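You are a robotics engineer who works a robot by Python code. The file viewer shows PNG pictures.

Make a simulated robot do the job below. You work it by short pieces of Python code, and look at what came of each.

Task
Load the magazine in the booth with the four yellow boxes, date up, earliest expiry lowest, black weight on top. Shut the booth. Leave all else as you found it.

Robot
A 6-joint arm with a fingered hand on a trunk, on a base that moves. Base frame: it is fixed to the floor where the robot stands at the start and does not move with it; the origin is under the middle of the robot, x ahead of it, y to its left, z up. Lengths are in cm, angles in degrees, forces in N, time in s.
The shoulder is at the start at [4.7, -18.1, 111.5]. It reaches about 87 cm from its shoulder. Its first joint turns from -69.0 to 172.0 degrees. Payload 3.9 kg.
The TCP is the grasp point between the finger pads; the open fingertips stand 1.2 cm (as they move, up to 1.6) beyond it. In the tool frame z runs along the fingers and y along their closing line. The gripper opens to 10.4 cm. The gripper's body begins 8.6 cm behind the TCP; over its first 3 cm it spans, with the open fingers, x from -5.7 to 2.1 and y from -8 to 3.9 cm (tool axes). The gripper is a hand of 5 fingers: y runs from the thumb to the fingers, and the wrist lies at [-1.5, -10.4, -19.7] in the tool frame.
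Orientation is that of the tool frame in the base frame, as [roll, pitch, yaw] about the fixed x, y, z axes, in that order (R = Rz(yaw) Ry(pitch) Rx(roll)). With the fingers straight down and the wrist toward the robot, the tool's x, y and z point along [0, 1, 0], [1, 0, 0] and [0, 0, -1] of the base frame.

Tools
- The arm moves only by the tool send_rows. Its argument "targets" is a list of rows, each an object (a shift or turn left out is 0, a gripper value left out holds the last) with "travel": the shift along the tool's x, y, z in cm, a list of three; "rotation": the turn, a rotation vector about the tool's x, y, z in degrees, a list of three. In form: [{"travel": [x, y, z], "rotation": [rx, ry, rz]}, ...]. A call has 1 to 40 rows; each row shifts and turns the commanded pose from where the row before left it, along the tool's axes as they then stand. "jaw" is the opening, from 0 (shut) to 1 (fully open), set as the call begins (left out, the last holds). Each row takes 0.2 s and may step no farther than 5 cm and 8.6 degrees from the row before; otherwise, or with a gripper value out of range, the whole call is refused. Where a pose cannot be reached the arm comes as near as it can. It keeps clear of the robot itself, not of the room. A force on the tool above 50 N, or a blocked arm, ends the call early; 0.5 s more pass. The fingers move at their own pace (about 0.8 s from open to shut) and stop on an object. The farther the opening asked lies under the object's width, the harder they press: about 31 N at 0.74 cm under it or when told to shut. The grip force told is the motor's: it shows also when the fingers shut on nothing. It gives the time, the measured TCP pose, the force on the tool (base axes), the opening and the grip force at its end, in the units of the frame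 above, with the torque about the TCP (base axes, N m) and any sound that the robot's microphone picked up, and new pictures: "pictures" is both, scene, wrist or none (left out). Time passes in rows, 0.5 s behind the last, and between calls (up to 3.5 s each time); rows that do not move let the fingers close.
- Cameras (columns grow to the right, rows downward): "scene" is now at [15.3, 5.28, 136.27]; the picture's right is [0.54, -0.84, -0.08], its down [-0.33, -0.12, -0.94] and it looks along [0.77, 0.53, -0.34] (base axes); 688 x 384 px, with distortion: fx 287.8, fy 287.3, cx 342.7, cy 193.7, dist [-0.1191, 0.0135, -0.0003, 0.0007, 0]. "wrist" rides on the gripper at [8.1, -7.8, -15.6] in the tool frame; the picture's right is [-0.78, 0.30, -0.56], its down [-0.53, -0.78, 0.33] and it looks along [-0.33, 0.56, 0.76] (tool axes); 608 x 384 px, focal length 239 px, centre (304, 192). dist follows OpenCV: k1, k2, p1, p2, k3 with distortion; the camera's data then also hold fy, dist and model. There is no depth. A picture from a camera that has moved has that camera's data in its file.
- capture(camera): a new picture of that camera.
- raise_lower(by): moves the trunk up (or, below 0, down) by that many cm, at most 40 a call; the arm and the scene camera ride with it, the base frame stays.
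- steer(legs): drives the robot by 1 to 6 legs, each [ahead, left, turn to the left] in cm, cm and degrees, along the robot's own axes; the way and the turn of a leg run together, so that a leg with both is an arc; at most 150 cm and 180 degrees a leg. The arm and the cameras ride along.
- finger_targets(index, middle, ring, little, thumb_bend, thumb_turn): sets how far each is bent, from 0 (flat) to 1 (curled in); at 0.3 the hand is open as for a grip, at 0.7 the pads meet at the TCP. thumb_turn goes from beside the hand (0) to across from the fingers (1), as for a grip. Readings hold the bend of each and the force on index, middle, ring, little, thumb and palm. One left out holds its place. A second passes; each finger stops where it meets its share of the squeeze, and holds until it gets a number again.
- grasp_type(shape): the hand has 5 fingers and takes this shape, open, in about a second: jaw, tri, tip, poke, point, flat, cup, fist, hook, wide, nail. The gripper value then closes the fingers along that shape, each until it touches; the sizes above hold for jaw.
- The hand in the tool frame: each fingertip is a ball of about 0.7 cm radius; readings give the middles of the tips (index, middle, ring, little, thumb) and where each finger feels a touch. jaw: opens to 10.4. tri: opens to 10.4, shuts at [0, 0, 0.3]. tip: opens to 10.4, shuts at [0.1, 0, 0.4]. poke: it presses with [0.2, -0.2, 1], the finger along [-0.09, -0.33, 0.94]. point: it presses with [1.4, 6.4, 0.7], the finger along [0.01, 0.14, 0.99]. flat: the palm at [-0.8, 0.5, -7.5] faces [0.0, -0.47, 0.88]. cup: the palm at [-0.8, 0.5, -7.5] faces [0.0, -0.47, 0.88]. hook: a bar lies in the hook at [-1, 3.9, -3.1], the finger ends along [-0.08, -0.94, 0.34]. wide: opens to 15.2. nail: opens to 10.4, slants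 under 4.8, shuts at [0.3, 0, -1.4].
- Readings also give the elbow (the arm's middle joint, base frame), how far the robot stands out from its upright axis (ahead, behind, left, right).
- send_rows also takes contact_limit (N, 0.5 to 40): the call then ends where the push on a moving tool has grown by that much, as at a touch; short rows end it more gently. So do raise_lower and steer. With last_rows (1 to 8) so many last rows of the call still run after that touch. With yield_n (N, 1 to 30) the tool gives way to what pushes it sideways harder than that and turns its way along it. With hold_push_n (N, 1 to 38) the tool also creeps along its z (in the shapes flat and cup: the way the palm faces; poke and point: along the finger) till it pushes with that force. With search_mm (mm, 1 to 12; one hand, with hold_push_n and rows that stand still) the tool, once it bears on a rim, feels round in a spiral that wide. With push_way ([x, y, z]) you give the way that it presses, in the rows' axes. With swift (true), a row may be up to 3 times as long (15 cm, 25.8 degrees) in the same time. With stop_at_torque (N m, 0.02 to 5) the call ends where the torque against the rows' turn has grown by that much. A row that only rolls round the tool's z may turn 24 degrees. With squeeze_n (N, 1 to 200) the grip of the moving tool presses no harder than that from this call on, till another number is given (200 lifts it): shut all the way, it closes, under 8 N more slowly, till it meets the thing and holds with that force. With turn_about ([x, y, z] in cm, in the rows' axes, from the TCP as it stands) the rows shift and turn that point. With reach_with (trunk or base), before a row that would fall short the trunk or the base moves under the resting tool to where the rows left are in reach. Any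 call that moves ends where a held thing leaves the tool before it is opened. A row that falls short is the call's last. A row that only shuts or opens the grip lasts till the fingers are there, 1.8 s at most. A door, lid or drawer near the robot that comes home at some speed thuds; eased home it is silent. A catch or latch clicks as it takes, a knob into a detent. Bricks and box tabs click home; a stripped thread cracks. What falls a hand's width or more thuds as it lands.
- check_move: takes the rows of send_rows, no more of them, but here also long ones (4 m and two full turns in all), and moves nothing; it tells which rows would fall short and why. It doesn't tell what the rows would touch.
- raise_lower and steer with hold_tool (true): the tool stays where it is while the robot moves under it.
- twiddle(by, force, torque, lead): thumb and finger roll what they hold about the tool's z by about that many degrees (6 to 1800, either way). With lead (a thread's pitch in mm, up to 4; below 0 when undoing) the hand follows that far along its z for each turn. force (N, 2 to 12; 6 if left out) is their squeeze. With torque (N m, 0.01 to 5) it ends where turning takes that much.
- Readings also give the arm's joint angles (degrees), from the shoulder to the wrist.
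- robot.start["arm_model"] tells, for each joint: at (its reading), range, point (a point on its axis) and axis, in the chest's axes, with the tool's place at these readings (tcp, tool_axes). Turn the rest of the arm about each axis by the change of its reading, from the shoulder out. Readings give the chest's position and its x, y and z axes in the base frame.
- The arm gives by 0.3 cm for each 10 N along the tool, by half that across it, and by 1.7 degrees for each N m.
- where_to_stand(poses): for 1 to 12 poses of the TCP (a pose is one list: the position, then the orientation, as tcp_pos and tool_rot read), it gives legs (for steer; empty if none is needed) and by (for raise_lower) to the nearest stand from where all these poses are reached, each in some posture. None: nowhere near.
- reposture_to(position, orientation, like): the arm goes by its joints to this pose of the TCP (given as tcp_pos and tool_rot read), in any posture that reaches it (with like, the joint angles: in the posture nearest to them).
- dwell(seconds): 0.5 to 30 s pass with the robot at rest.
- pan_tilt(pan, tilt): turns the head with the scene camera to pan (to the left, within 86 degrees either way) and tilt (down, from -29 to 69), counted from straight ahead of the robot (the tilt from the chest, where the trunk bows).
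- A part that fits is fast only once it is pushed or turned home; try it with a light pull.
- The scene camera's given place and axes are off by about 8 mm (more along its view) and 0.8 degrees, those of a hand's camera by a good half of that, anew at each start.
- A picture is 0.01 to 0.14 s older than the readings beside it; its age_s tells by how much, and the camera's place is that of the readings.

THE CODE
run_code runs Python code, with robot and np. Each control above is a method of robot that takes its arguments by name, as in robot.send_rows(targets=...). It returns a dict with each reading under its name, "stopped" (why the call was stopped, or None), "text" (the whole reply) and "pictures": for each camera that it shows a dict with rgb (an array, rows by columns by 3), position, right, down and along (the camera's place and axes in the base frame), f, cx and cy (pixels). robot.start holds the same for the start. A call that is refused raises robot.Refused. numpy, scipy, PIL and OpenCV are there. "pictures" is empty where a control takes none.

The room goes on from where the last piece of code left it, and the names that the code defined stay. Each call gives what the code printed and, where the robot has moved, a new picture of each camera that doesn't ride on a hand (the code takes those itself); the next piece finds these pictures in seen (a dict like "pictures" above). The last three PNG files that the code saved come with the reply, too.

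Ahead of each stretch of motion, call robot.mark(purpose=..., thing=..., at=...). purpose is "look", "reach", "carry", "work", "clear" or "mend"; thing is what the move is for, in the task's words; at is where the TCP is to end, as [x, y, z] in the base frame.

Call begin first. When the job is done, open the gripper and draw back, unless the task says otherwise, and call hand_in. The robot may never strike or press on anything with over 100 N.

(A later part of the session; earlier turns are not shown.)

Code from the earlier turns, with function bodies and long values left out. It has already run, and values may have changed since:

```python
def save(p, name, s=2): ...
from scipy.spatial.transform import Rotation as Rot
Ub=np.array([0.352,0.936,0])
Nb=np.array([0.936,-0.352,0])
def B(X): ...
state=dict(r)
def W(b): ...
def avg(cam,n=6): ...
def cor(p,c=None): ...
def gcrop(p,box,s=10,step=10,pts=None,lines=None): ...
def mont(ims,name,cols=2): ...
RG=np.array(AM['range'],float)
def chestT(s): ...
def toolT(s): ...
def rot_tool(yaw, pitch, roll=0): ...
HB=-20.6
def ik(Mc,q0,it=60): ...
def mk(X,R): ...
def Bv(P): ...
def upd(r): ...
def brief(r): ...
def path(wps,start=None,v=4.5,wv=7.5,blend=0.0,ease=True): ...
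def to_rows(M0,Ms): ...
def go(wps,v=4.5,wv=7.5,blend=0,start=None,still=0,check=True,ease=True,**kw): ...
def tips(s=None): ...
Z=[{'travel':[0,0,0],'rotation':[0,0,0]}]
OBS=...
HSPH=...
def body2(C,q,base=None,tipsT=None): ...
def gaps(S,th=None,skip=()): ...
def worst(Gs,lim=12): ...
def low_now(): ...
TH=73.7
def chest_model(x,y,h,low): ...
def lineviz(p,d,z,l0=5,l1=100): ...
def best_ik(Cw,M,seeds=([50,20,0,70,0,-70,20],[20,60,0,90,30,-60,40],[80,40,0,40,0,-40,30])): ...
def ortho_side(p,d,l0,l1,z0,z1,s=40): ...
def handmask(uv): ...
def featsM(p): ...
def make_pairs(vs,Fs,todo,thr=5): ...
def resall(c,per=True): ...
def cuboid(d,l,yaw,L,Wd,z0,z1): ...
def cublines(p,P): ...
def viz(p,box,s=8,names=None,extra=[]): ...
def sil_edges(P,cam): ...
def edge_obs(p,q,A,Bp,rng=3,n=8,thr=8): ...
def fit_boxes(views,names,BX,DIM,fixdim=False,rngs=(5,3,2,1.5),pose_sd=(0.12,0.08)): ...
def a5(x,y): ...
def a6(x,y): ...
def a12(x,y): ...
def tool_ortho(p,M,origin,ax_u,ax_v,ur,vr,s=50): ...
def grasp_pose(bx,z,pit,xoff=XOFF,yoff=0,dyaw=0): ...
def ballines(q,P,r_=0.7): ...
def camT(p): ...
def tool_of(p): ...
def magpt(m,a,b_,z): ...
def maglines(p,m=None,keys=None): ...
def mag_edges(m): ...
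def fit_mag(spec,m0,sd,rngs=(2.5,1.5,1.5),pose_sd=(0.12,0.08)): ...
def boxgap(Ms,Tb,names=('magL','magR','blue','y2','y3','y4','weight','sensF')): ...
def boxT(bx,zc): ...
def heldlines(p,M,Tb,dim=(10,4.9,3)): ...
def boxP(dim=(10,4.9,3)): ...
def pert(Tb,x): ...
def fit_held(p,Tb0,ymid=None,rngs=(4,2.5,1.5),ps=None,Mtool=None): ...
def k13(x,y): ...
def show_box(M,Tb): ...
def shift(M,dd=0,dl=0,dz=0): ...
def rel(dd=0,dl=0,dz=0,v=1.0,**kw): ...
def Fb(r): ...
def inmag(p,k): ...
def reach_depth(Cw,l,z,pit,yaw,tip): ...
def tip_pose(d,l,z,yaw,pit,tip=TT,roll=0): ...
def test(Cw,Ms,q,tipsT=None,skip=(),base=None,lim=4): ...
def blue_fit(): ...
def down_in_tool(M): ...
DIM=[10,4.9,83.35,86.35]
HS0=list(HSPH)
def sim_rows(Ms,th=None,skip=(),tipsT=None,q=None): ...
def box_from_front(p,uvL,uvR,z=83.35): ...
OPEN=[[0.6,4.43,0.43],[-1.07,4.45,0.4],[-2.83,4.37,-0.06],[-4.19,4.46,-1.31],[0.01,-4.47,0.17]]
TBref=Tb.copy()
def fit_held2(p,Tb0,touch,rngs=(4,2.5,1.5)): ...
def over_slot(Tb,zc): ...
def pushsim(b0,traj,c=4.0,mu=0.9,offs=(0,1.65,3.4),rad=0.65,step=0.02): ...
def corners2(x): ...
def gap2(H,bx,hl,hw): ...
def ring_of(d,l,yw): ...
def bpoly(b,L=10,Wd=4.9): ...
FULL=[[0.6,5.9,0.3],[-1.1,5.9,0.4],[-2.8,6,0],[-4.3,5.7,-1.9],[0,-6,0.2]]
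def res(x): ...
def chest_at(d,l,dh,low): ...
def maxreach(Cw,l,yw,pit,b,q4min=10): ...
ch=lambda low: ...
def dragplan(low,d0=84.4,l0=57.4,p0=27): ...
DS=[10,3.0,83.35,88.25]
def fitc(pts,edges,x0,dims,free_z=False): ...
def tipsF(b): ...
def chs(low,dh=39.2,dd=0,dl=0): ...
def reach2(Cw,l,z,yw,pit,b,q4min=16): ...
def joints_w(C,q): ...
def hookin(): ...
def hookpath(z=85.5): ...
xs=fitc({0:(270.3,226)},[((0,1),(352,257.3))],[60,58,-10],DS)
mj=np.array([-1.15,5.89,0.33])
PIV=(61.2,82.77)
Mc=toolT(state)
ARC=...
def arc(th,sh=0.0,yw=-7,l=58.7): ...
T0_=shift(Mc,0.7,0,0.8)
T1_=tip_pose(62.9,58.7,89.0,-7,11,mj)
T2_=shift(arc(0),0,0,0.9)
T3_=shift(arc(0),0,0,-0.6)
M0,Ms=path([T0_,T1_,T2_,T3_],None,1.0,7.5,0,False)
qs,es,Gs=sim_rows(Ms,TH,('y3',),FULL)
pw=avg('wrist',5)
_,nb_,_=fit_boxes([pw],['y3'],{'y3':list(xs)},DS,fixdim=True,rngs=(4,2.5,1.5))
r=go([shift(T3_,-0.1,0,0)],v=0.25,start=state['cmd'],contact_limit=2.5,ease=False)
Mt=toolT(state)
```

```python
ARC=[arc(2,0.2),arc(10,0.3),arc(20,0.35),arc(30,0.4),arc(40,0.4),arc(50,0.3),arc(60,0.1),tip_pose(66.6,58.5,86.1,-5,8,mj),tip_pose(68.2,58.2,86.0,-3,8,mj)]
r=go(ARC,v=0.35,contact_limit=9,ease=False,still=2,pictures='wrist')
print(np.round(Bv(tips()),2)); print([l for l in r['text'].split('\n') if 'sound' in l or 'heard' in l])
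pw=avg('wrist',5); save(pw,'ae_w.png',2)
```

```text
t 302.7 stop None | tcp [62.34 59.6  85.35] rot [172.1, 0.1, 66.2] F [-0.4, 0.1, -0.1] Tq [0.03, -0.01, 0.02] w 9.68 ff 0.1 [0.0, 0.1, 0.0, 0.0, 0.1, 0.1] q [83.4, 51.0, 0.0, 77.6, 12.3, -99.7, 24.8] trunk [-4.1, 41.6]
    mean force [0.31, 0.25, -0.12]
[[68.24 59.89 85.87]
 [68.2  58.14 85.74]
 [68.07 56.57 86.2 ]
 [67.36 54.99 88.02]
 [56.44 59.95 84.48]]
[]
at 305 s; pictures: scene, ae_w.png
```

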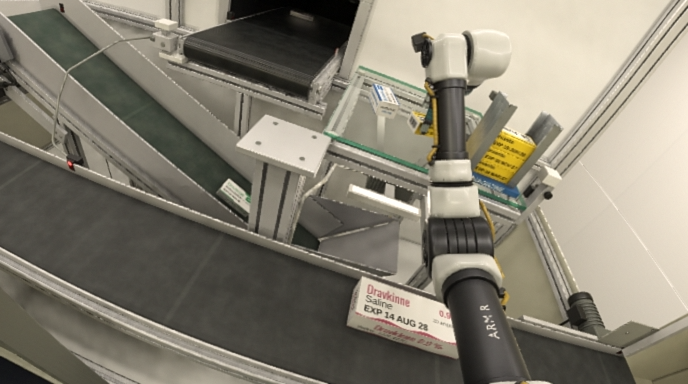

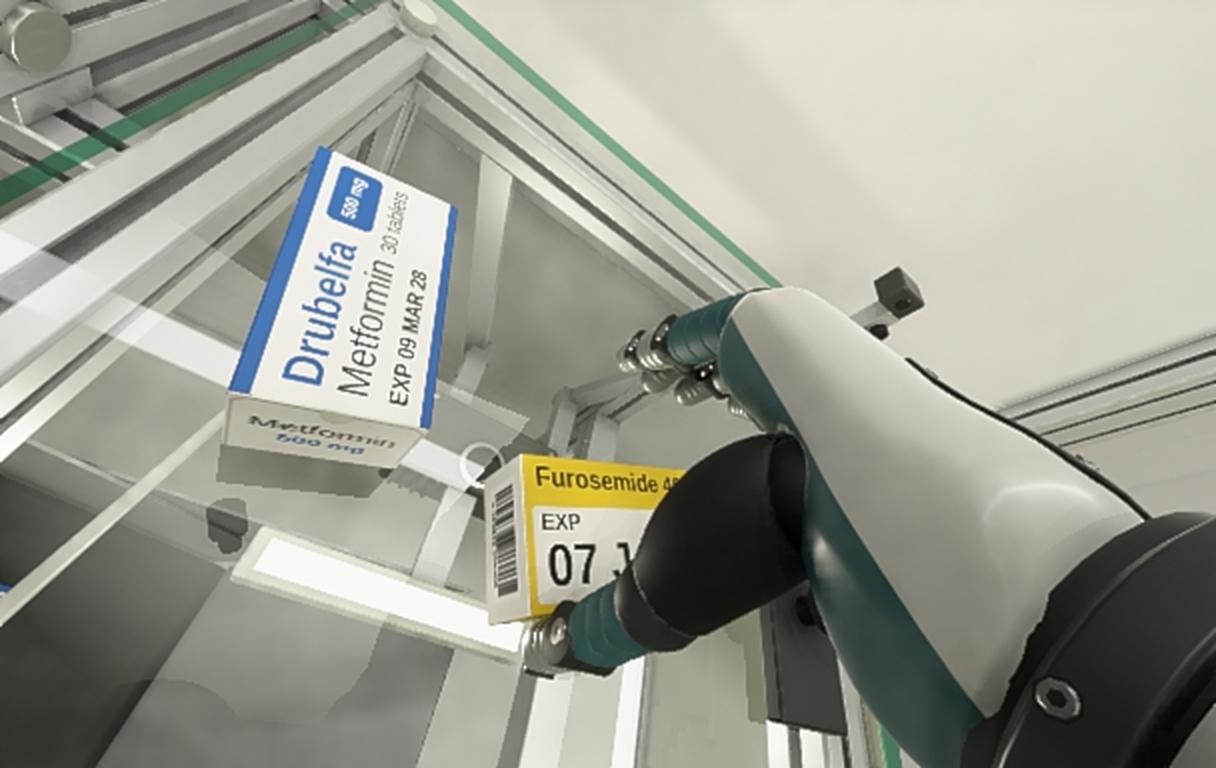

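```python
cw=cor(pw); ps=avg('scene',6)
gcrop(pw,(230,210,360,330),9).save('af_c.png')
xs=fitc({7:(261,226.8),4:(265.3,309.3),3:(241.8,239.8),0:(244.8,312)},[((7,6),(341,234.8))],[60,58,25],DIM)
mont([gcrop(pw,(230,200,400,340),6,lines=cublines(pw,cuboid(*xs,*DIM))),gcrop(ps,(365,85,485,165),8,lines=cublines(ps,cuboid(*xs,*DIM)))],'af_c2.png')
print(np.round(Bv(cuboid(*xs,*DIM))[:4,:2],1))
```

```text
[60.96 58.06 22.15] [-0.3  0.6  0.5 -1.7  0.3  1.  -0.8  0.6  0. ]
[[56.8 61.8]
 [60.6 52.5]
 [65.1 54.4]
 [61.3 63.6]]
at 309 s; pictures: af_c.png
```

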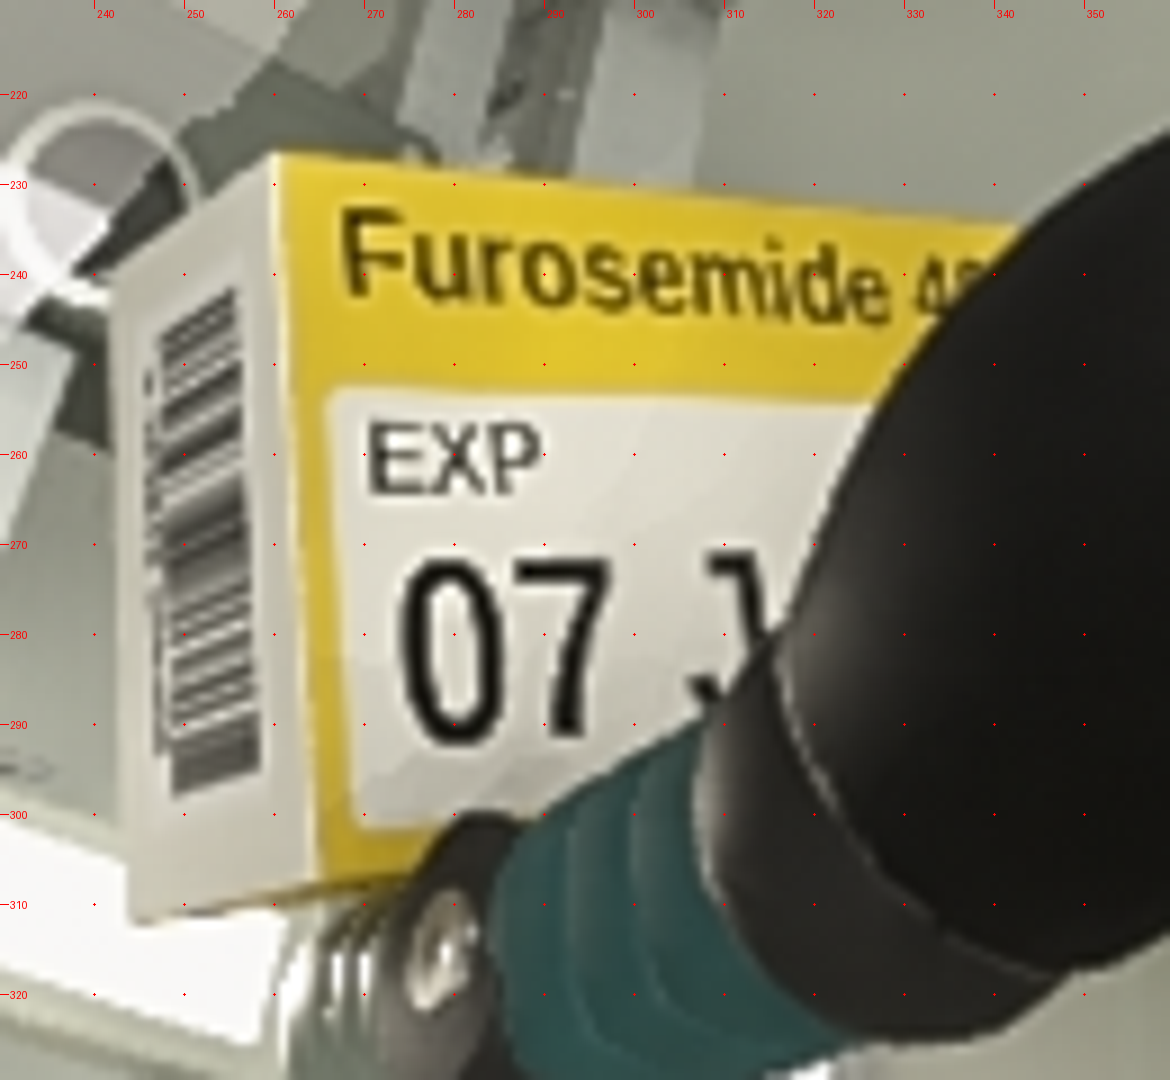

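```python
OBS.pop('y3',None)
G1=grasp_pose([61.9,58.1,-3],85.1,8,xoff=1.5)
qs,es,Gs=sim_rows([G1],TH,(),OPEN); print(worst(Gs,3))
robot.mark(purpose='reach',thing='yellow box 07 JAN 29',at=[float(x) for x in G1[:3,3]])
M0,Ms=path([G1],None,0.5,7.5,0,False)
r=upd(robot.send_rows(targets=to_rows(M0,Ms)+Z*5,jaw=0,squeeze_n=10)); brief(r)
pw=avg('wrist',5); save(pw,'ag_w.png',2); print(np.round(state['fingertips'],2))
```

```text
{'table': (0.8, 'tip', 0), 'magL': (2.0, 'hand', 0)}
t 311.1 stop None | tcp [62.04 59.84 85.19] rot [172.1, -0.1, 66.7] F [-0.1, 0.6, -0.5] Tq [0.0, 0.0, 0.03] w 5.99 ff 0.0 [0.0, 0.0, 0.5, 0.1, 0.6, 0.0] q [81.8, 51.9, 0.0, 79.4, 13.9, -100.1, 25.8] trunk [-4.1, 41.6]
    mean force [0.11, 0.27, 0.09]
    touch [None, None, [-2.82, 2.76, -0.19], None, [0.05, -2.69, 0.38]]
[[ 0.48  4.05  0.39]
 [-1.1   3.88  0.43]
 [-2.7   3.37 -0.02]
 [-4.25  4.2  -1.18]
 [ 0.01 -3.32  0.37]]
at 311 s; pictures: scene, ag_w.png
```

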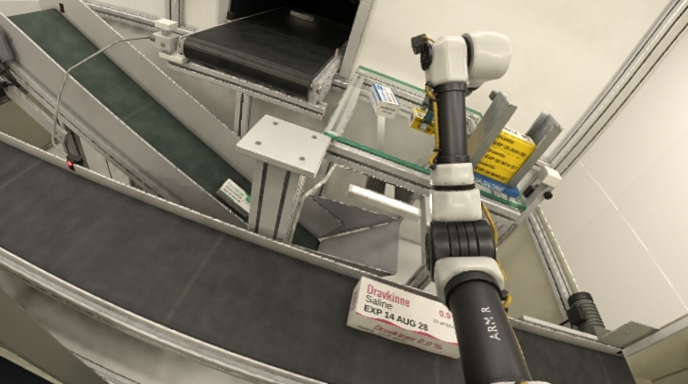

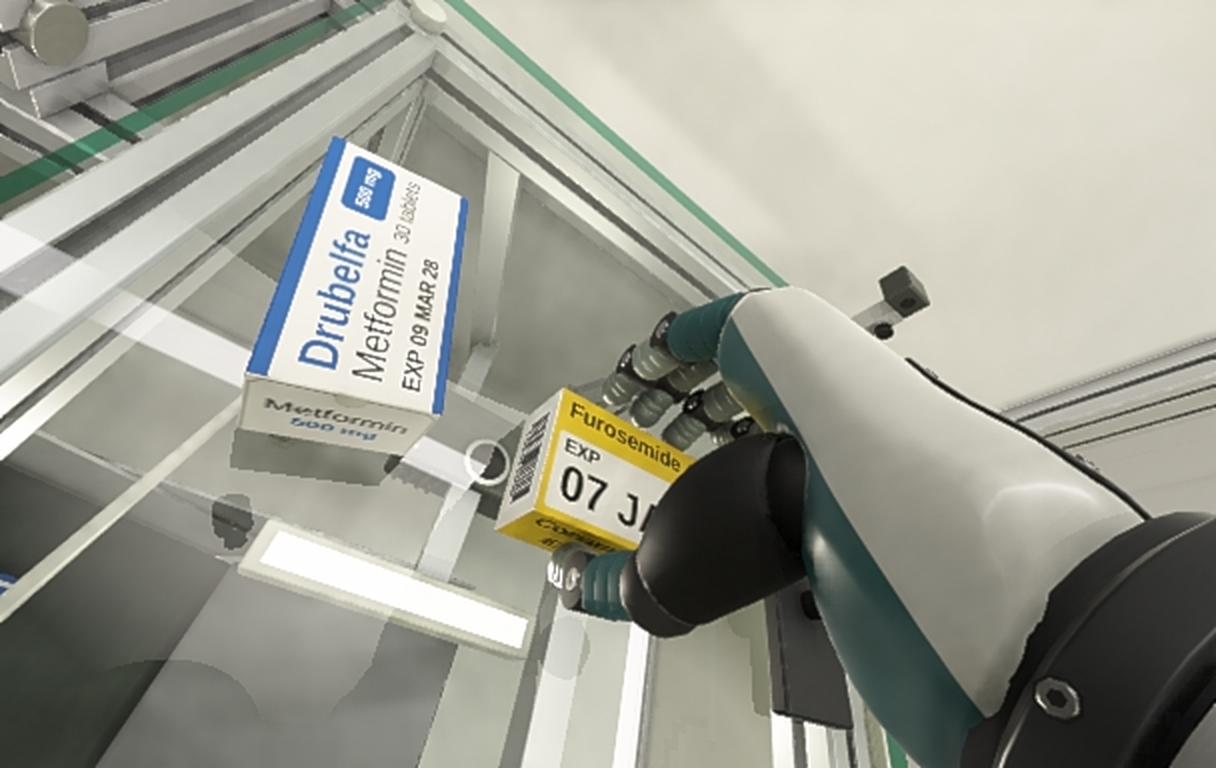

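```python
r=upd(robot.send_rows(targets=Z*4,jaw=0,squeeze_n=10)); brief(r)
pw=avg('wrist',6); Mt=tool_of(pw)
for dx in (-0.5,-0.2):
    Tb=fit_held2(pw,pert(TBref,np.array([dx,0,0,0,0,0])),r['touch'],rngs=(3,2,1.2)); show_box(toolT(state),Tb)
gcrop(pw,(230,175,360,290),8,lines=heldlines(pw,Mt,Tb)).save('ah_c.png')
```

```text
t 312.4 stop None | tcp [62.04 59.84 85.19] rot [172.1, -0.1, 66.7] F [-1.0, 0.3, 0.2] Tq [0.0, 0.0, -0.01] w 4.87 ff 10.1 [2.4, 0.4, 0.0, 0.1, 2.9, 0.0] q [81.8, 51.9, 0.0, 79.4, 13.9, -100.1, 25.8] trunk [-4.1, 41.6]
    mean force [-0.07, 0.19, 0.23]
    touch [[0.51, 2.21, 0.28], [-1.19, 2.43, 0.25], None, None, [0.19, -2.82, 0.44]]
held at [-2.13 -0.15  0.15] rot [ 2.88 -1.67 -2.19] 0.2953740094724701
box at [61.81 57.71 85.02] rot about (long,short,down) [ 2.3  -1.    0.69]
held at [-1.69 -0.25  0.16] rot [ 0.68 -0.96  0.73] 0.40087374463683684
box at [61.74 58.16 84.99] rot about (long,short,down) [ 0.1  -0.33  3.62]
at 312 s; pictures: scene, ah_c.png
```

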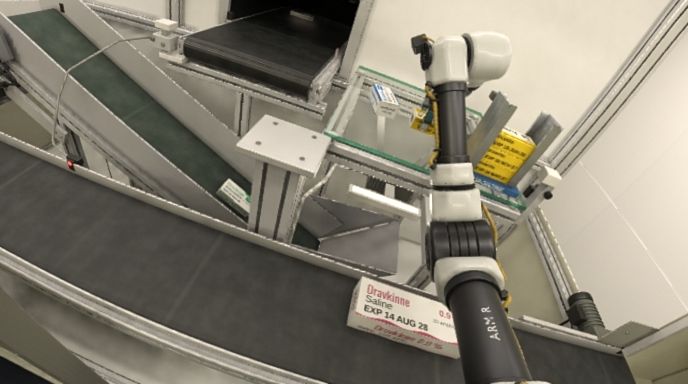

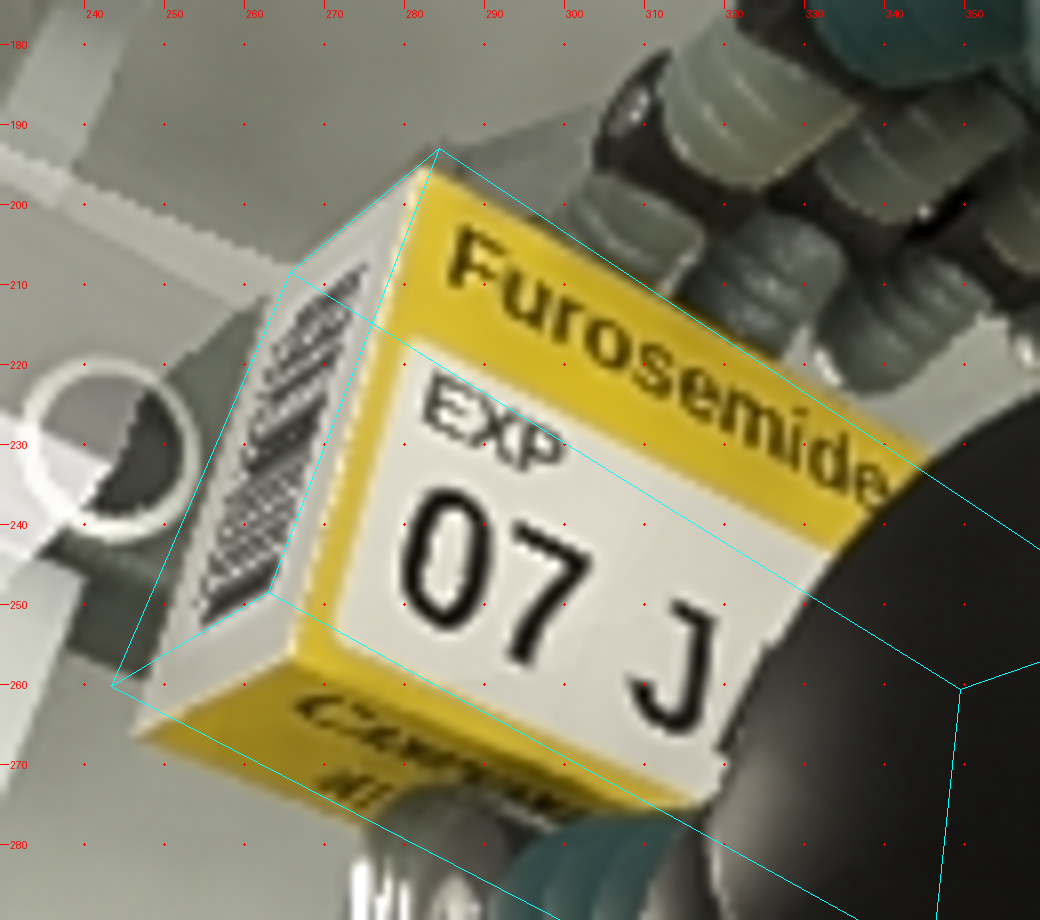

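```python
r=upd(robot.dwell(seconds=1.0)); brief(r); print(np.round(state['fingertips'],2))
pw=avg('wrist',6); Mt=tool_of(pw); cw=cor(pw)
gcrop(pw,(230,175,360,290),9).save('ai_c.png')
```

```text
t 313.4 stop None | tcp [62.04 59.84 85.18] rot [172.1, -0.1, 66.7] F [0.2, -0.2, -0.1] Tq [-0.03, -0.01, 0.04] w 4.55 ff 9.8 [5.9, 2.9, 0.3, 0.1, 8.9, 0.0] q [81.8, 51.9, 0.0, 79.5, 13.9, -100.1, 25.8] trunk [-4.1, 41.6]
    mean force [-0.04, 0.16, -0.01]
    touch [[0.61, 2.24, 0.32], [-1.2, 2.33, 0.23], None, None, [0.18, -2.68, 0.31]]
[[ 0.6   2.7   0.37]
 [-1.12  2.91  0.45]
 [-2.75  3.26 -0.03]
 [-4.34  4.3  -1.2 ]
 [-0.04 -3.25  0.28]]
at 313 s; pictures: scene, ai_c.png
```

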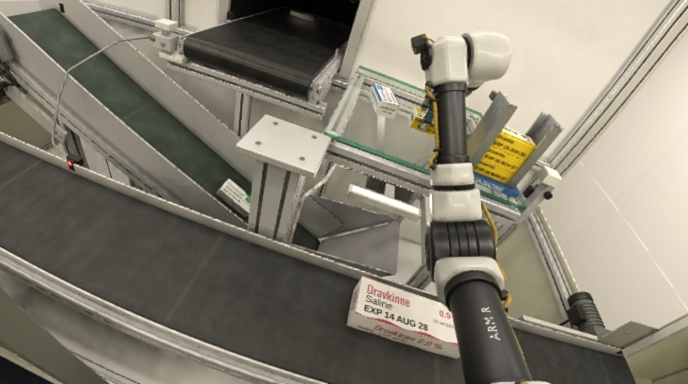

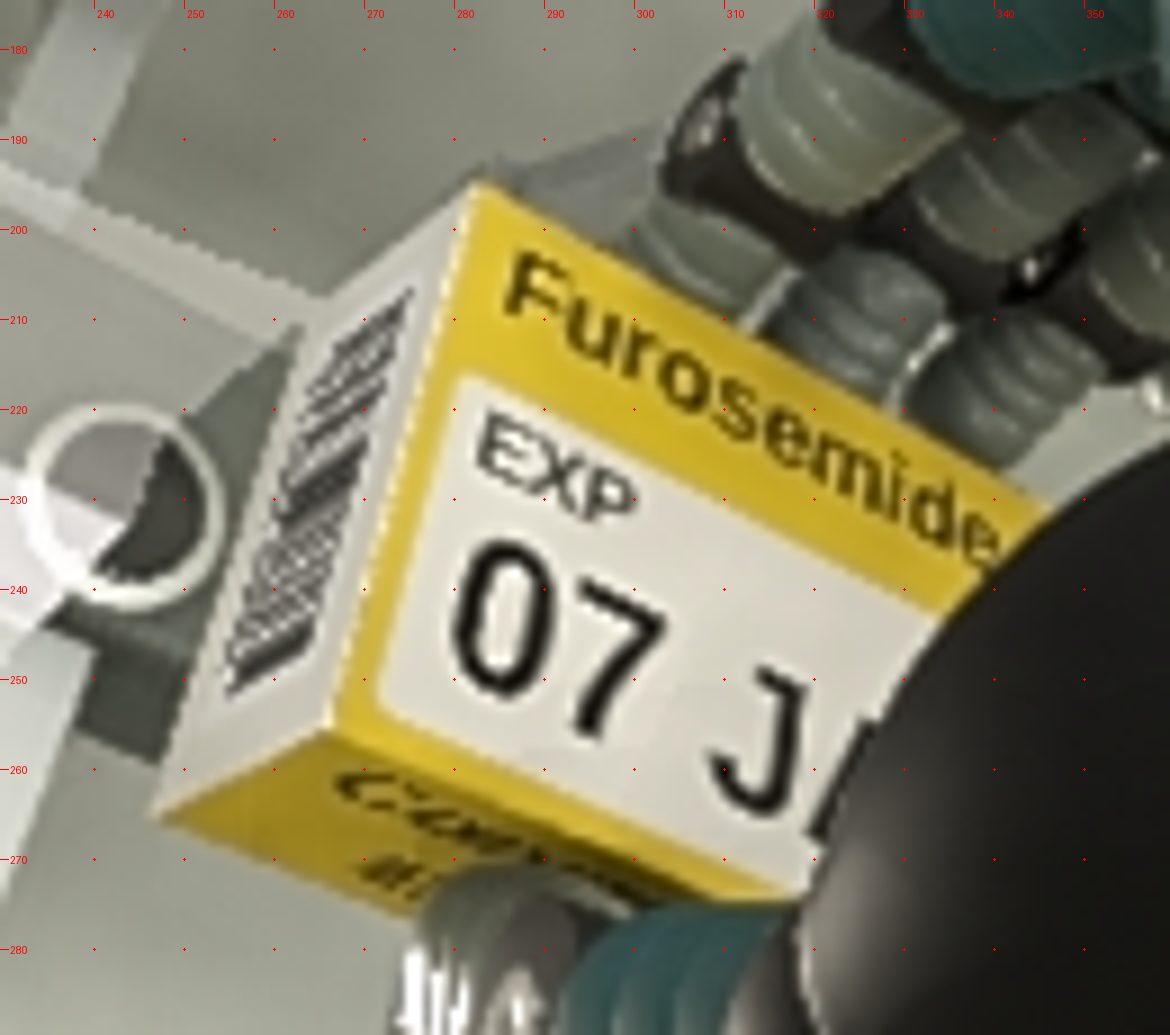

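```python
xs=fitc({7:(282.5,194.3),4:(266,255.5),3:(263.8,209.3),0:(246,265.5)},[((7,6),(346.5,232)),((0,1),(275,277))],[61.8,58,2],DIM,True)
Tb0=np.linalg.inv(Mt)@boxT(xs[:3],84.85+xs[3]); print(np.round(Tb0[:3,3],2))
Tb=fit_held2(pw,Tb0,r['touch'],rngs=(2,1.2)); show_box(toolT(state),Tb)
gcrop(pw,(230,175,360,290),8,lines=heldlines(pw,Mt,Tb)).save('ai_c2.png')
```

```text
[61.81 57.93  1.37  0.18] [ 0.   0.4  0.1 -0.9 -0.1  0.8 -0.2  0.2  0.7 -0.5]
[-1.75 -0.12  0.1 ]
held at [-1.77 -0.04  0.2 ] rot [-0.91  0.12 -5.03] 0.1273748431998406
box at [61.94 58.07 84.97] rot about (long,short,down) [-1.54  0.67 -2.13]
at 313 s; pictures: ai_c2.png
```

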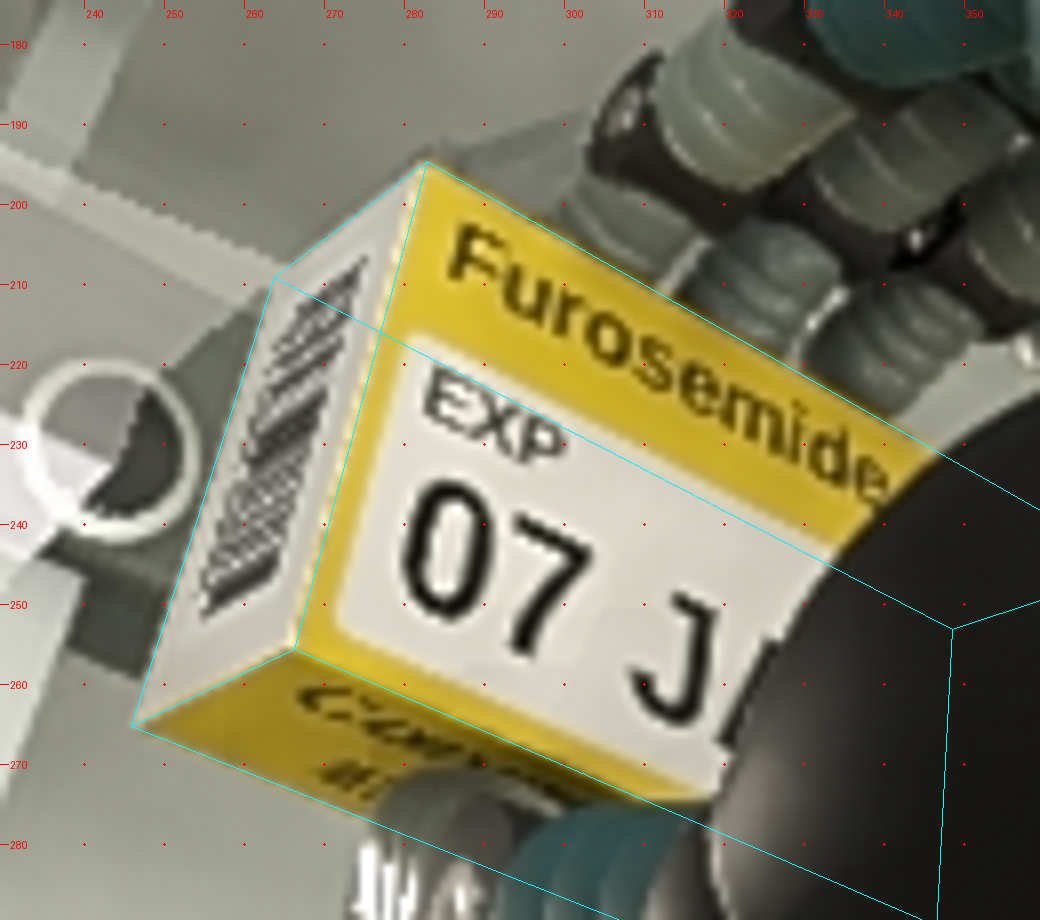

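```python
Tb[:3,:3]=toolT(state)[:3,:3].T@rot_tool(HB+1.8,0)
xb,yb,hb=state['robot x, y, heading']; Cn=chestT(state); En=np.linalg.inv(chest_model(xb,yb,hb,low_now()))@Cn
def chs(low,dh=39.2,dd=0,dl=0):
    X=np.array([xb,yb,0])+Nb*dd+Ub*dl; return chest_model(X[0],X[1],HB+dh,low)@En
print(RG)
OBS['magL']=([46.7,50.2,82],[52.9,52.1,99.2]); OBS['magR']=([46.7,40.6,82],[52.9,42.5,99.2])
OPW=[[0.6,2.9,0.4],[-1.1,2.9,0.4],[-2.8,2.9,0],[-4.3,3,-1.4],[0,-2.9,0.3]]
def solve(Cw,M,q0):
    q,e=ik(np.linalg.inv(Cw)@M,q0,150); return q,e
for dh in (39.2,44):
  for low in (8,14):
    for yw in (-50,-65,-80):
      for pit,rol in ((0,0),(8,0),(0,10),(0,-10)):
        M=mk(W([62,45.8,85]),rot_tool(HB+yw,pit,rol)); q,e=solve(chs(low,dh),M,np.array([85,30,0,50,-20,-90,60.]))
        G=gaps(body2(chs(low,dh),q,None,OPW),TH,('weight','table')); print(dh,low,yw,pit,rol,np.round(q),round(e,1),{k:v for k,v in G.items() if v[0]<3})
```

```text
[[ -66.  170.]
 [ -23.  147.]
 [   0.    0.]
 [   2.  144.]
 [-164.  164.]
 [-115.  115.]
 [-172.  172.]]
39.2 8 -50 0 0 [ 85.  32.   0.  37. -21. -90.  58.] 0.0 {'magL': (-0.7, 'hand')}
39.2 8 -50 8 0 [ 78.  31.   0.  45. -26. -89.  59.] 0.0 {'magL': (-2.2, 'hand')}
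39.2 8 -50 0 10 [ 74.  36.   0.  55. -10. -92.  63.] 0.0 {'magL': (-2.1, 'hand'), 'magR': (1.8, 'hand')}
39.2 8 -50 0 -10 [101.  29.   0.   7. -34. -81.  59.] 1.5 {'magL': (0.6, 'hand')}
39.2 8 -65 0 0 [103.  29.   0.   4. -34. -82.  77.] 0.1 {'magL': (0.4, 'hand')}
39.2 8 -65 8 0 [ 91.  28.   0.  21. -37. -88.  76.] 0.0 {'magL': (-0.2, 'hand')}
39.2 8 -65 0 10 [ 81.  32.   0.  43. -21. -93.  76.] 0.0 {'magL': (-1.9, 'hand'), 'magR': (2.2, 'hand')}
39.2 8 -65 0 -10 [ 93.  28.   0.  22. -32. -94.  67.] 2.7 {'magL': (-0.6, 'hand')}
39.2 8 -80 0 0 [ 93.  28.   0.  22. -31. -96.  85.] 2.2 {'magL': (-0.8, 'hand'), 'magR': (1.8, 'hand')}
39.2 8 -80 8 0 [100.  27.   0.   4. -43. -88.  93.] 1.8 {'magL': (0.0, 'hand'), 'magR': (2.3, 'hand')}
39.2 8 -80 0 10 [ 92.  29.   0.  22. -31. -91.  92.] 0.0 {'magL': (-0.5, 'hand'), 'magR': (2.7, 'hand')}
39.2 8 -80 0 -10 [  93.   28.    0.   22.  -32. -100.   78.] 4.7 {'magL': (-1.1, 'hand'), 'magR': (0.9, 'hand')}
39.2 14 -50 0 0 [ 95.  33.   0.  44. -22. -98.  51.] 0.0 {'magL': (-0.7, 'hand')}
39.2 14 -50 8 0 [ 88.  33.   0.  52. -26. -97.  52.] 0.0 {'magL': (-2.2, 'hand')}
39.2 14 -50 0 10 [  85.   38.    0.   60.  -11. -100.   57.] 0.0 {'magL': (-2.1, 'hand'), 'magR': (1.8, 'hand')}
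39.2 14 -50 0 -10 [108.  30.   0.  19. -34. -92.  51.] 0.0 {'magL': (1.2, 'hand')}
39.2 14 -65 0 0 [104.  31.   0.  27. -32. -97.  67.] 0.0 {'magL': (0.5, 'hand')}
39.2 14 -65 8 0 [ 97.  29.   0.  34. -37. -97.  67.] 0.0 {'magL': (-0.2, 'hand')}
39.2 14 -65 0 10 [  91.   34.    0.   49.  -22. -101.   69.] 0.0 {'magL': (-1.9, 'hand'), 'magR': (2.2, 'hand')}
39.2 14 -65 0 -10 [124.  29.   0.   2. -44. -85.  73.] 1.4 {}
39.2 14 -80 0 0 [124.  29.   0.   2. -43. -88.  90.] 1.0 {}
39.2 14 -80 8 0 [117.  27.   0.   2. -48. -91.  90.] 0.7 {'magL': (1.6, 'hand')}
39.2 14 -80 0 10 [  99.   31.    0.   34.  -31. -101.   83.] 0.0 {'magL': (-0.5, 'hand'), 'magR': (2.7, 'hand')}
39.2 14 -80 0 -10 [ 105.   29.    0.   22.  -37. -105.   74.] 3.5 {'magL': (-0.0, 'hand'), 'magR': (1.8, 'hand')}
44 8 -50 0 0 [ 80.  39.   0.  43. -16. -93.  57.] 0.0 {'magL': (-0.7, 'hand')}
44 8 -50 8 0 [ 73.  38.   0.  51. -20. -92.  60.] 0.0 {'magL': (-2.2, 'hand')}
44 8 -50 0 10 [ 68.  44.   0.  60.  -3. -94.  65.] 0.0 {'magL': (-2.1, 'hand'), 'magR': (1.8, 'hand')}
44 8 -50 0 -10 [ 98.  35.   0.  12. -32. -84.  57.] 0.0 {'magL': (1.2, 'hand')}
44 8 -65 0 0 [ 92.  36.   0.  23. -27. -90.  72.] 0.0 {'magL': (0.6, 'hand')}
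44 8 -65 8 0 [ 85.  34.   0.  31. -32. -92.  73.] 0.0 {'magL': (-0.2, 'hand')}
44 8 -65 0 10 [ 76.  40.   0.  49. -15. -96.  76.] 0.0 {'magL': (-1.9, 'hand'), 'magR': (2.2, 'hand')}
44 8 -65 0 -10 [105.  34.   0.   2. -37. -85.  72.] 2.2 {'magL': (1.3, 'hand')}
44 8 -80 0 0 [ 95.  34.   0.  16. -31. -93.  86.] 1.5 {'magL': (0.3, 'hand'), 'magR': (2.6, 'hand')}
44 8 -80 8 0 [ 99.  33.   0.   5. -42. -89.  92.] 3.7 {'magL': (0.7, 'hand'), 'magR': (2.8, 'hand')}
44 8 -80 0 10 [ 86.  36.   0.  31. -26. -95.  89.] 0.0 {'magL': (-0.5, 'hand'), 'magR': (2.7, 'hand')}
44 8 -80 0 -10 [  92.   34.    0.   22.  -30. -100.   77.] 4.3 {'magL': (-0.2, 'hand'), 'magR': (1.7, 'hand')}
44 14 -50 0 0 [  91.   41.    0.   48.  -17. -100.   51.] 0.0 {'magL': (-0.7, 'hand')}
44 14 -50 8 0 [ 84.  41.   0.  56. -21. -99.  53.] 0.0 {'magL': (-2.2, 'hand')}
44 14 -50 0 10 [  80.   47.    0.   64.   -4. -102.   60.] 0.0 {'magL': (-2.1, 'hand'), 'magR': (1.8, 'hand')}
44 14 -50 0 -10 [103.  37.   0.  27. -31. -95.  48.] 0.0 {'magL': (1.3, 'hand')}
44 14 -65 0 0 [ 100.   38.    0.   33.  -28. -100.   64.] 0.0 {'magL': (0.5, 'hand')}
44 14 -65 8 0 [  93.   37.    0.   40.  -33. -100.   65.] 0.0 {'magL': (-0.2, 'hand')}
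44 14 -65 0 10 [  87.   42.    0.   54.  -17. -103.   70.] 0.0 {'magL': (-1.9, 'hand'), 'magR': (2.2, 'hand')}
44 14 -65 0 -10 [125.  35.   0.   2. -46. -86.  71.] 1.0 {}
44 14 -80 0 0 [115.  35.   0.   5. -40. -95.  84.] 1.2 {'magL': (1.5, 'hand')}
44 14 -80 8 0 [114.  34.   0.   2. -47. -93.  87.] 0.2 {'magL': (1.9, 'hand')}
44 14 -80 0 10 [  95.   38.    0.   39.  -28. -104.   82.] 0.0 {'magL': (-0.5, 'hand'), 'magR': (2.7, 'hand')}
44 14 -80 0 -10 [ 105.   35.    0.   22.  -36. -104.   73.] 3.1 {'magL': (0.6, 'hand'), 'magR': (2.4, 'hand')}
at 313 s; pictures: none, as the robot has not moved
```

```python
def mres(Cw,Ms,q0):
    q=np.array(q0,float); out=[]
    for M in Ms:
        q,e=solve(Cw,M,q); out.append((q.copy(),e))
    return out
for dl,dh in ((0,36),(0,39.2),(0,42),(-4,42),(-4,45),(-7,45),(-7,48),(-10,50.5)):
    a=mres(chs(2,dh,0,dl),[over_slot(Tb,z) for z in (103.5,95.5)],[60,50,0,100,25,-100,30.])
    p_=[mres(chs(low,dh,0,dl),[mk(W([62,45.8,85]),rot_tool(HB-68,2,-3))],[95,30,0,40,-25,-95,70.])[0] for low in (14,18)]
    c_=mres(chs(0,dh,0,dl),[mk(W([49.75,46.35,z]),rot_tool(HB+22,2,-3)) for z in (104,99)],[50,50,0,100,25,-100,10.])
    f=lambda o: '%s e%.1f'%(np.round(o[0][[1,3,5]]),o[1])
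    print(dl,dh,'| slot',f(a[0]),f(a[1]),'| pick',f(p_[0]),f(p_[1]),'| place',f(c_[0]),f(c_[1]))
```

```text
0 36 | slot [  38.   95. -109.] e0.0 [  42.  100. -101.] e0.0 | pick [ 25.   5. -90.] e0.9 [ 25.   3. -93.] e0.2 | place [  48.   91. -105.] e0.0 [ 51.  95. -97.] e0.0
0 39.2 | slot [  46.   99. -109.] e0.0 [ 53. 104. -98.] e0.0 | pick [ 29.   3. -90.] e0.1 [ 30.  13. -97.] e0.0 | place [  58.   94. -101.] e0.0 [ 64.  98. -90.] e0.0
0 42 | slot [  57.  102. -107.] e0.0 [ 70. 108. -89.] e0.0 | pick [ 33.  16. -95.] e0.0 [ 34.  19. -99.] e0.0 | place [ 72.  97. -92.] e0.0 [ 87. 100. -70.] e0.4
-4 42 | slot [  44.   99. -111.] e0.0 [  50.  104. -101.] e0.0 | pick [ 29.   3. -92.] e0.1 [ 30.  12. -98.] e0.0 | place [  57.   96. -102.] e0.0 [ 63.  99. -91.] e0.0
-4 45 | slot [  54.  102. -110.] e0.0 [ 66. 108. -94.] e0.0 | pick [ 33.  15. -96.] e0.0 [  34.   18. -100.] e0.0 | place [ 72.  99. -92.] e0.0 [ 88. 102. -70.] e0.7
-7 45 | slot [  45.   99. -112.] e0.0 [  51.  104. -102.] e0.0 | pick [ 30.   3. -93.] e0.1 [ 31.  11. -99.] e0.0 | place [  59.   97. -102.] e0.0 [ 66. 101. -90.] e0.0
-7 48 | slot [  55.  102. -111.] e0.0 [ 69. 108. -95.] e0.0 | pick [ 35.  15. -97.] e0.0 [  35.   18. -101.] e0.0 | place [ 80. 101. -87.] e0.0 [ 74. 102. -87.] e2.2
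-10 50.5 | slot [  54.  102. -112.] e0.0 [ 66. 108. -98.] e0.0 | pick [ 35.   9. -96.] e0.0 [  36.   14. -101.] e0.0 | place [ 82. 102. -86.] e0.0 [ 73. 102. -89.] e2.3
at 313 s; pictures: none, as the robot has not moved
```

```python
def about_base(M,dth):
    x,y,h=state['robot x, y, heading']; Rz=Rot.from_euler('z',dth,degrees=True).as_matrix(); c=np.array([x,y,0.])
    return mk(c+Rz@(M[:3,3]-c),Rz@M[:3,:3])
S1=over_slot(Tb,95.6); Sa=over_slot(Tb,103.3); Sp=about_base(Sa,11.3); print(np.round(Bv(Sp[:3,3]),1),np.round(Bv(Sa[:3,3]),1))
Mg=toolT(state); qn=np.array(state['joint angles'])
q=qn
for low in (14,10,6,2.5):
    qs,es,w_=test(chs(low,50.5),[shift(Mg,0,0,18.5-low)],q,None,('table',),None,3); q=qs[-1]; print(low,np.round(q),round(es[0],2),w_)
M0,Ms=path([Sp],shift(Mg,0,0,16),2.5,7.5,0,False); qs,es,w_=test(chs(2.5,50.5),Ms,q,None,(),None,4); print(np.round(qs[-1]),round(max(es),2),w_,boxgap(Ms,Tb))
for dth in (-4,-8,-11.3):
    G=gaps(body2(chs(2.5,50.5+dth),qs[-1]),TH); print(dth,{k:v for k,v in G.items() if v[0]<4},boxgap([about_base(Sp,dth)],Tb,('magL','magR')))
```

```text
[[ 50.1  63.2 103.5]] [[ 49.9  48.3 103.5]]
14 [ 79.  49.   0.  75.  10. -97.  24.] 0.01 {}
10 [ 78.  46.   0.  71.   7. -94.  23.] 0.0 {}
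6 [ 76.  43.   0.  66.   4. -92.  23.] 0.0 {}
2.5 [ 75.  41.   0.  61.   2. -89.  22.] 0.0 {}
[  60.   47.    0.   99.   18. -110.   30.] 0.0 {} {'magL': (3.1, 2), 'magR': (12.0, 1), 'blue': (13.8, 0), 'weight': (13.8, 0), 'sensF': (20.8, 1)}
-4 {} {'magL': (2.6, 0), 'magR': (8.8, 0)}
-8 {'magL': (2.9, 'tip')} {'magL': (2.6, 0), 'magR': (4.2, 0)}
-11.3 {'magL': (3.2, 'tip')} {'magL': (2.6, 0), 'magR': (2.6, 0)}
at 313 s; pictures: none, as the robot has not moved
```

```python
robot.mark(purpose='carry',thing='yellow box 07 JAN 29',at=[float(x) for x in S1[:3,3]])
r=upd(robot.raise_lower(by=16)); brief(r)
assert r['tcp_pos'][2]>96
r=go([Sp],v=3.0)
assert r['tcp_pos'][2]>102.8 and r['width']>4
r=upd(robot.steer(legs=[[0,0,-11.3]])); brief(r)
x=r['robot x, y, heading']; print('base',np.round(B([x[0],x[1],0])[:2],1),x[2]-HB)
pw=avg('wrist',6); Mt=tool_of(pw); save(pw,'aj_w.png',2)
Tb2=fit_held2(pw,Tb,r['touch'],rngs=(3,2,1.2)); show_box(toolT(state),Tb2); show_box(toolT(state),Tb)
gcrop(pw,(150,170,360,345),6,lines=maglines(pw)+heldlines(pw,Mt,Tb2)).save('aj_c.png')
```

```text
t 315.9 stop None | tcp [ 62.03  59.79 100.94] rot [172.4, -0.2, 66.3] F [0.2, -0.9, -0.2] Tq [0.0, -0.02, 0.02] w 4.55 ff 10.0 [6.0, 2.7, 0.3, 0.0, 9.0, 0.0] q [74.5, 40.8, 0.0, 61.4, 1.0, -88.7, 22.5] trunk [-20.1, 25.6]
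    touch [[0.53, 2.19, 0.32], [-1.25, 2.44, 0.31], [-2.83, 2.57, -0.09], None, [0.16, -2.74, 0.31]]
t 317.5 stop None | tcp [ 50.17  63.07 103.66] rot [171.8, 0.2, 76.7] F [-0.1, 0.3, 0.2] Tq [0.01, 0.04, -0.03] w 4.47 ff 9.9 [5.6, 2.9, 0.7, 0.0, 9.0, 0.0] q [59.1, 45.7, 0.0, 99.2, 16.3, -109.9, 29.5] trunk [-20.1, 25.6]
    touch [[0.58, 2.2, 0.41], [-1.08, 2.27, 0.28], [-2.81, 2.49, -0.06], None, [0.1, -2.68, 0.42]]
t 318.7 stop None | tcp [ 49.78  48.18 103.42] rot [171.9, 0.1, 65.3] F [0.0, 0.3, -0.8] Tq [0.0, -0.01, 0.05] w 4.46 ff 9.9 [5.6, 2.7, 0.8, 0.0, 9.0, 0.1] q [59.1, 45.8, 0.0, 99.1, 16.7, -109.9, 29.7] trunk [-20.1, 25.7]
    touch [[0.46, 2.23, 0.45], [-1.06, 2.23, 0.3], [-2.82, 2.58, -0.05], None, [0.16, -2.65, 0.4]]
base [-24.9  57. ] 38.8
held at [-1.76 -0.06  0.28] rot [-0.95  0.41 -4.33] 0.13816033934401117
box at [ 49.63  46.42 103.14] rot about (long,short,down) [-1.79  0.73 -0.04]
box at [ 49.64  46.41 103.21] rot about (long,short,down) [-0.18 -0.21 -0.4 ]
at 319 s; pictures: scene, aj_w.png, aj_c.png
```

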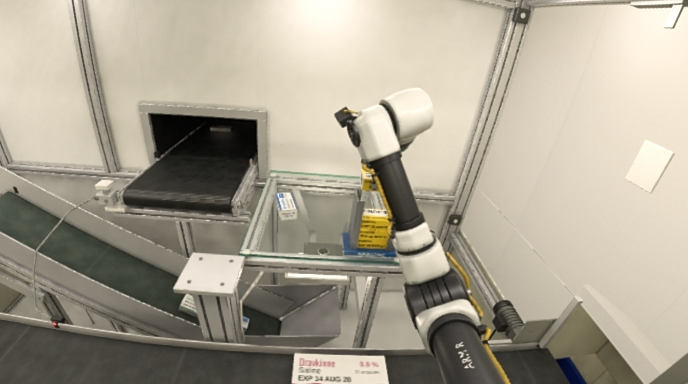

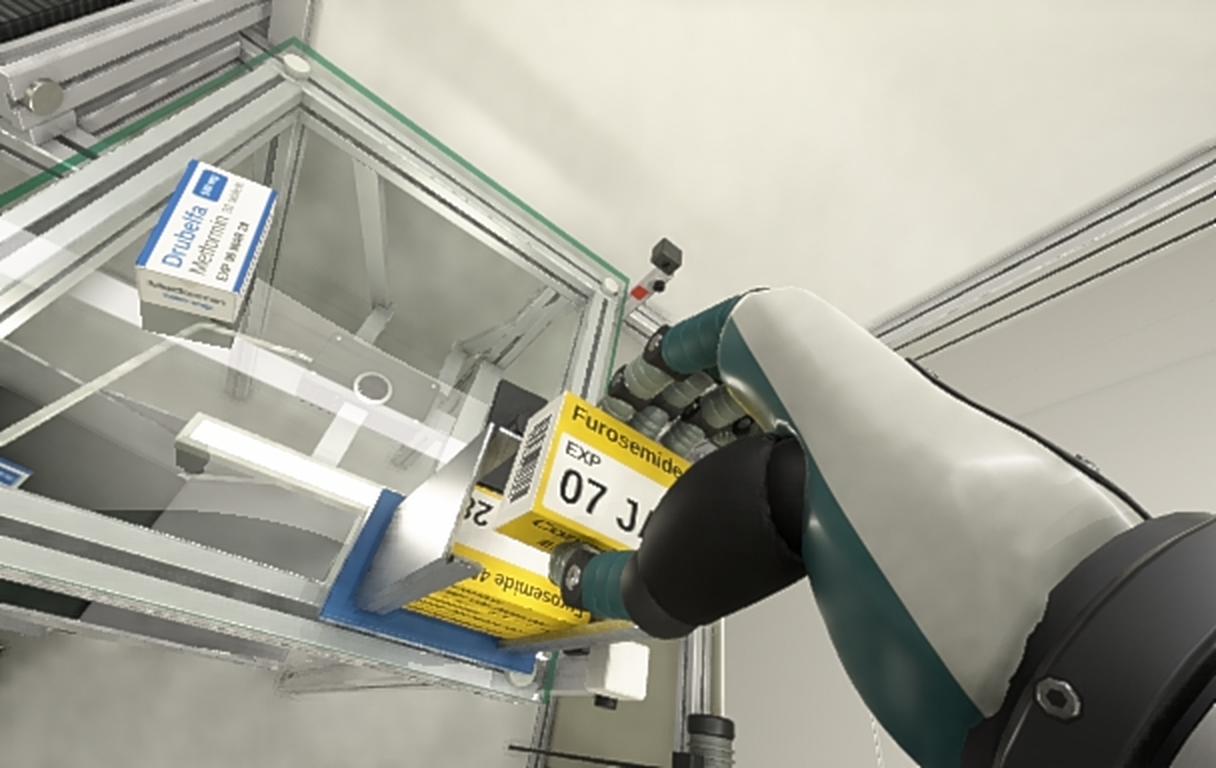

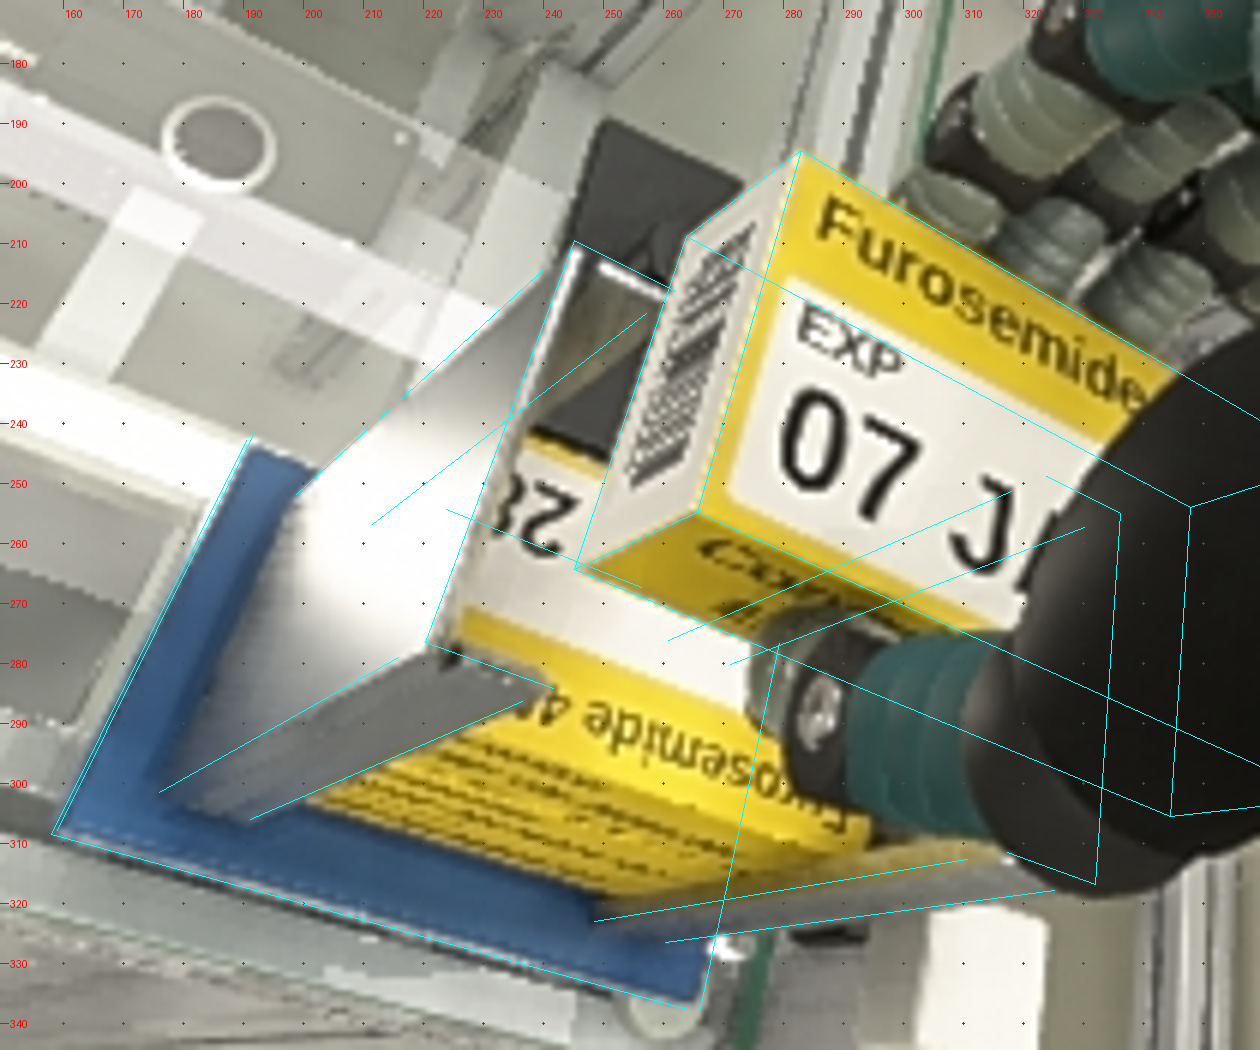

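```python
Tb[:3,3]=Tb2[:3,3]; Tb[:3,:3]=toolT(state)[:3,:3].T@rot_tool(HB+0.1,0)
S0=over_slot(Tb,101.5); S1=over_slot(Tb,95.1)
r=go([S0,S1],v=0.5,contact_limit=3,ease=False,still=2,pictures='wrist')
show_box(toolT(state),Tb); print(Fb(r))
save(r['pictures']['wrist'],'ak_w.png',2)
```

```text
t 323.0 stop stopped in row 19: the force on the tool changed by as much as was asked; the commanded pose now lies on the row's line, as far along as the tool got | tcp [49.79 48.23 95.76] rot [171.9, 0.1, 65.3] F [0.4, -0.1, 1.6] Tq [0.01, 0.04, -0.01] w 4.48 ff 10.5 [5.6, 2.7, 0.8, 0.1, 9.3, 0.0] q [41.8, 51.6, 0.0, 104.1, 22.6, -99.2, 40.9] trunk [-20.1, 25.6]
    mean force [-0.23, 0.31, 2.26]
    touch [[0.45, 2.2, 0.39], [-1.03, 2.3, 0.29], [-2.8, 2.39, -0.11], None, [0.05, -2.74, 0.3]]
box at [49.64 46.48 95.48] rot about (long,short,down) [ 0.  -0.  -0.1]
[-0.32  0.21  2.26]
at 323 s; pictures: scene, ak_w.png
```

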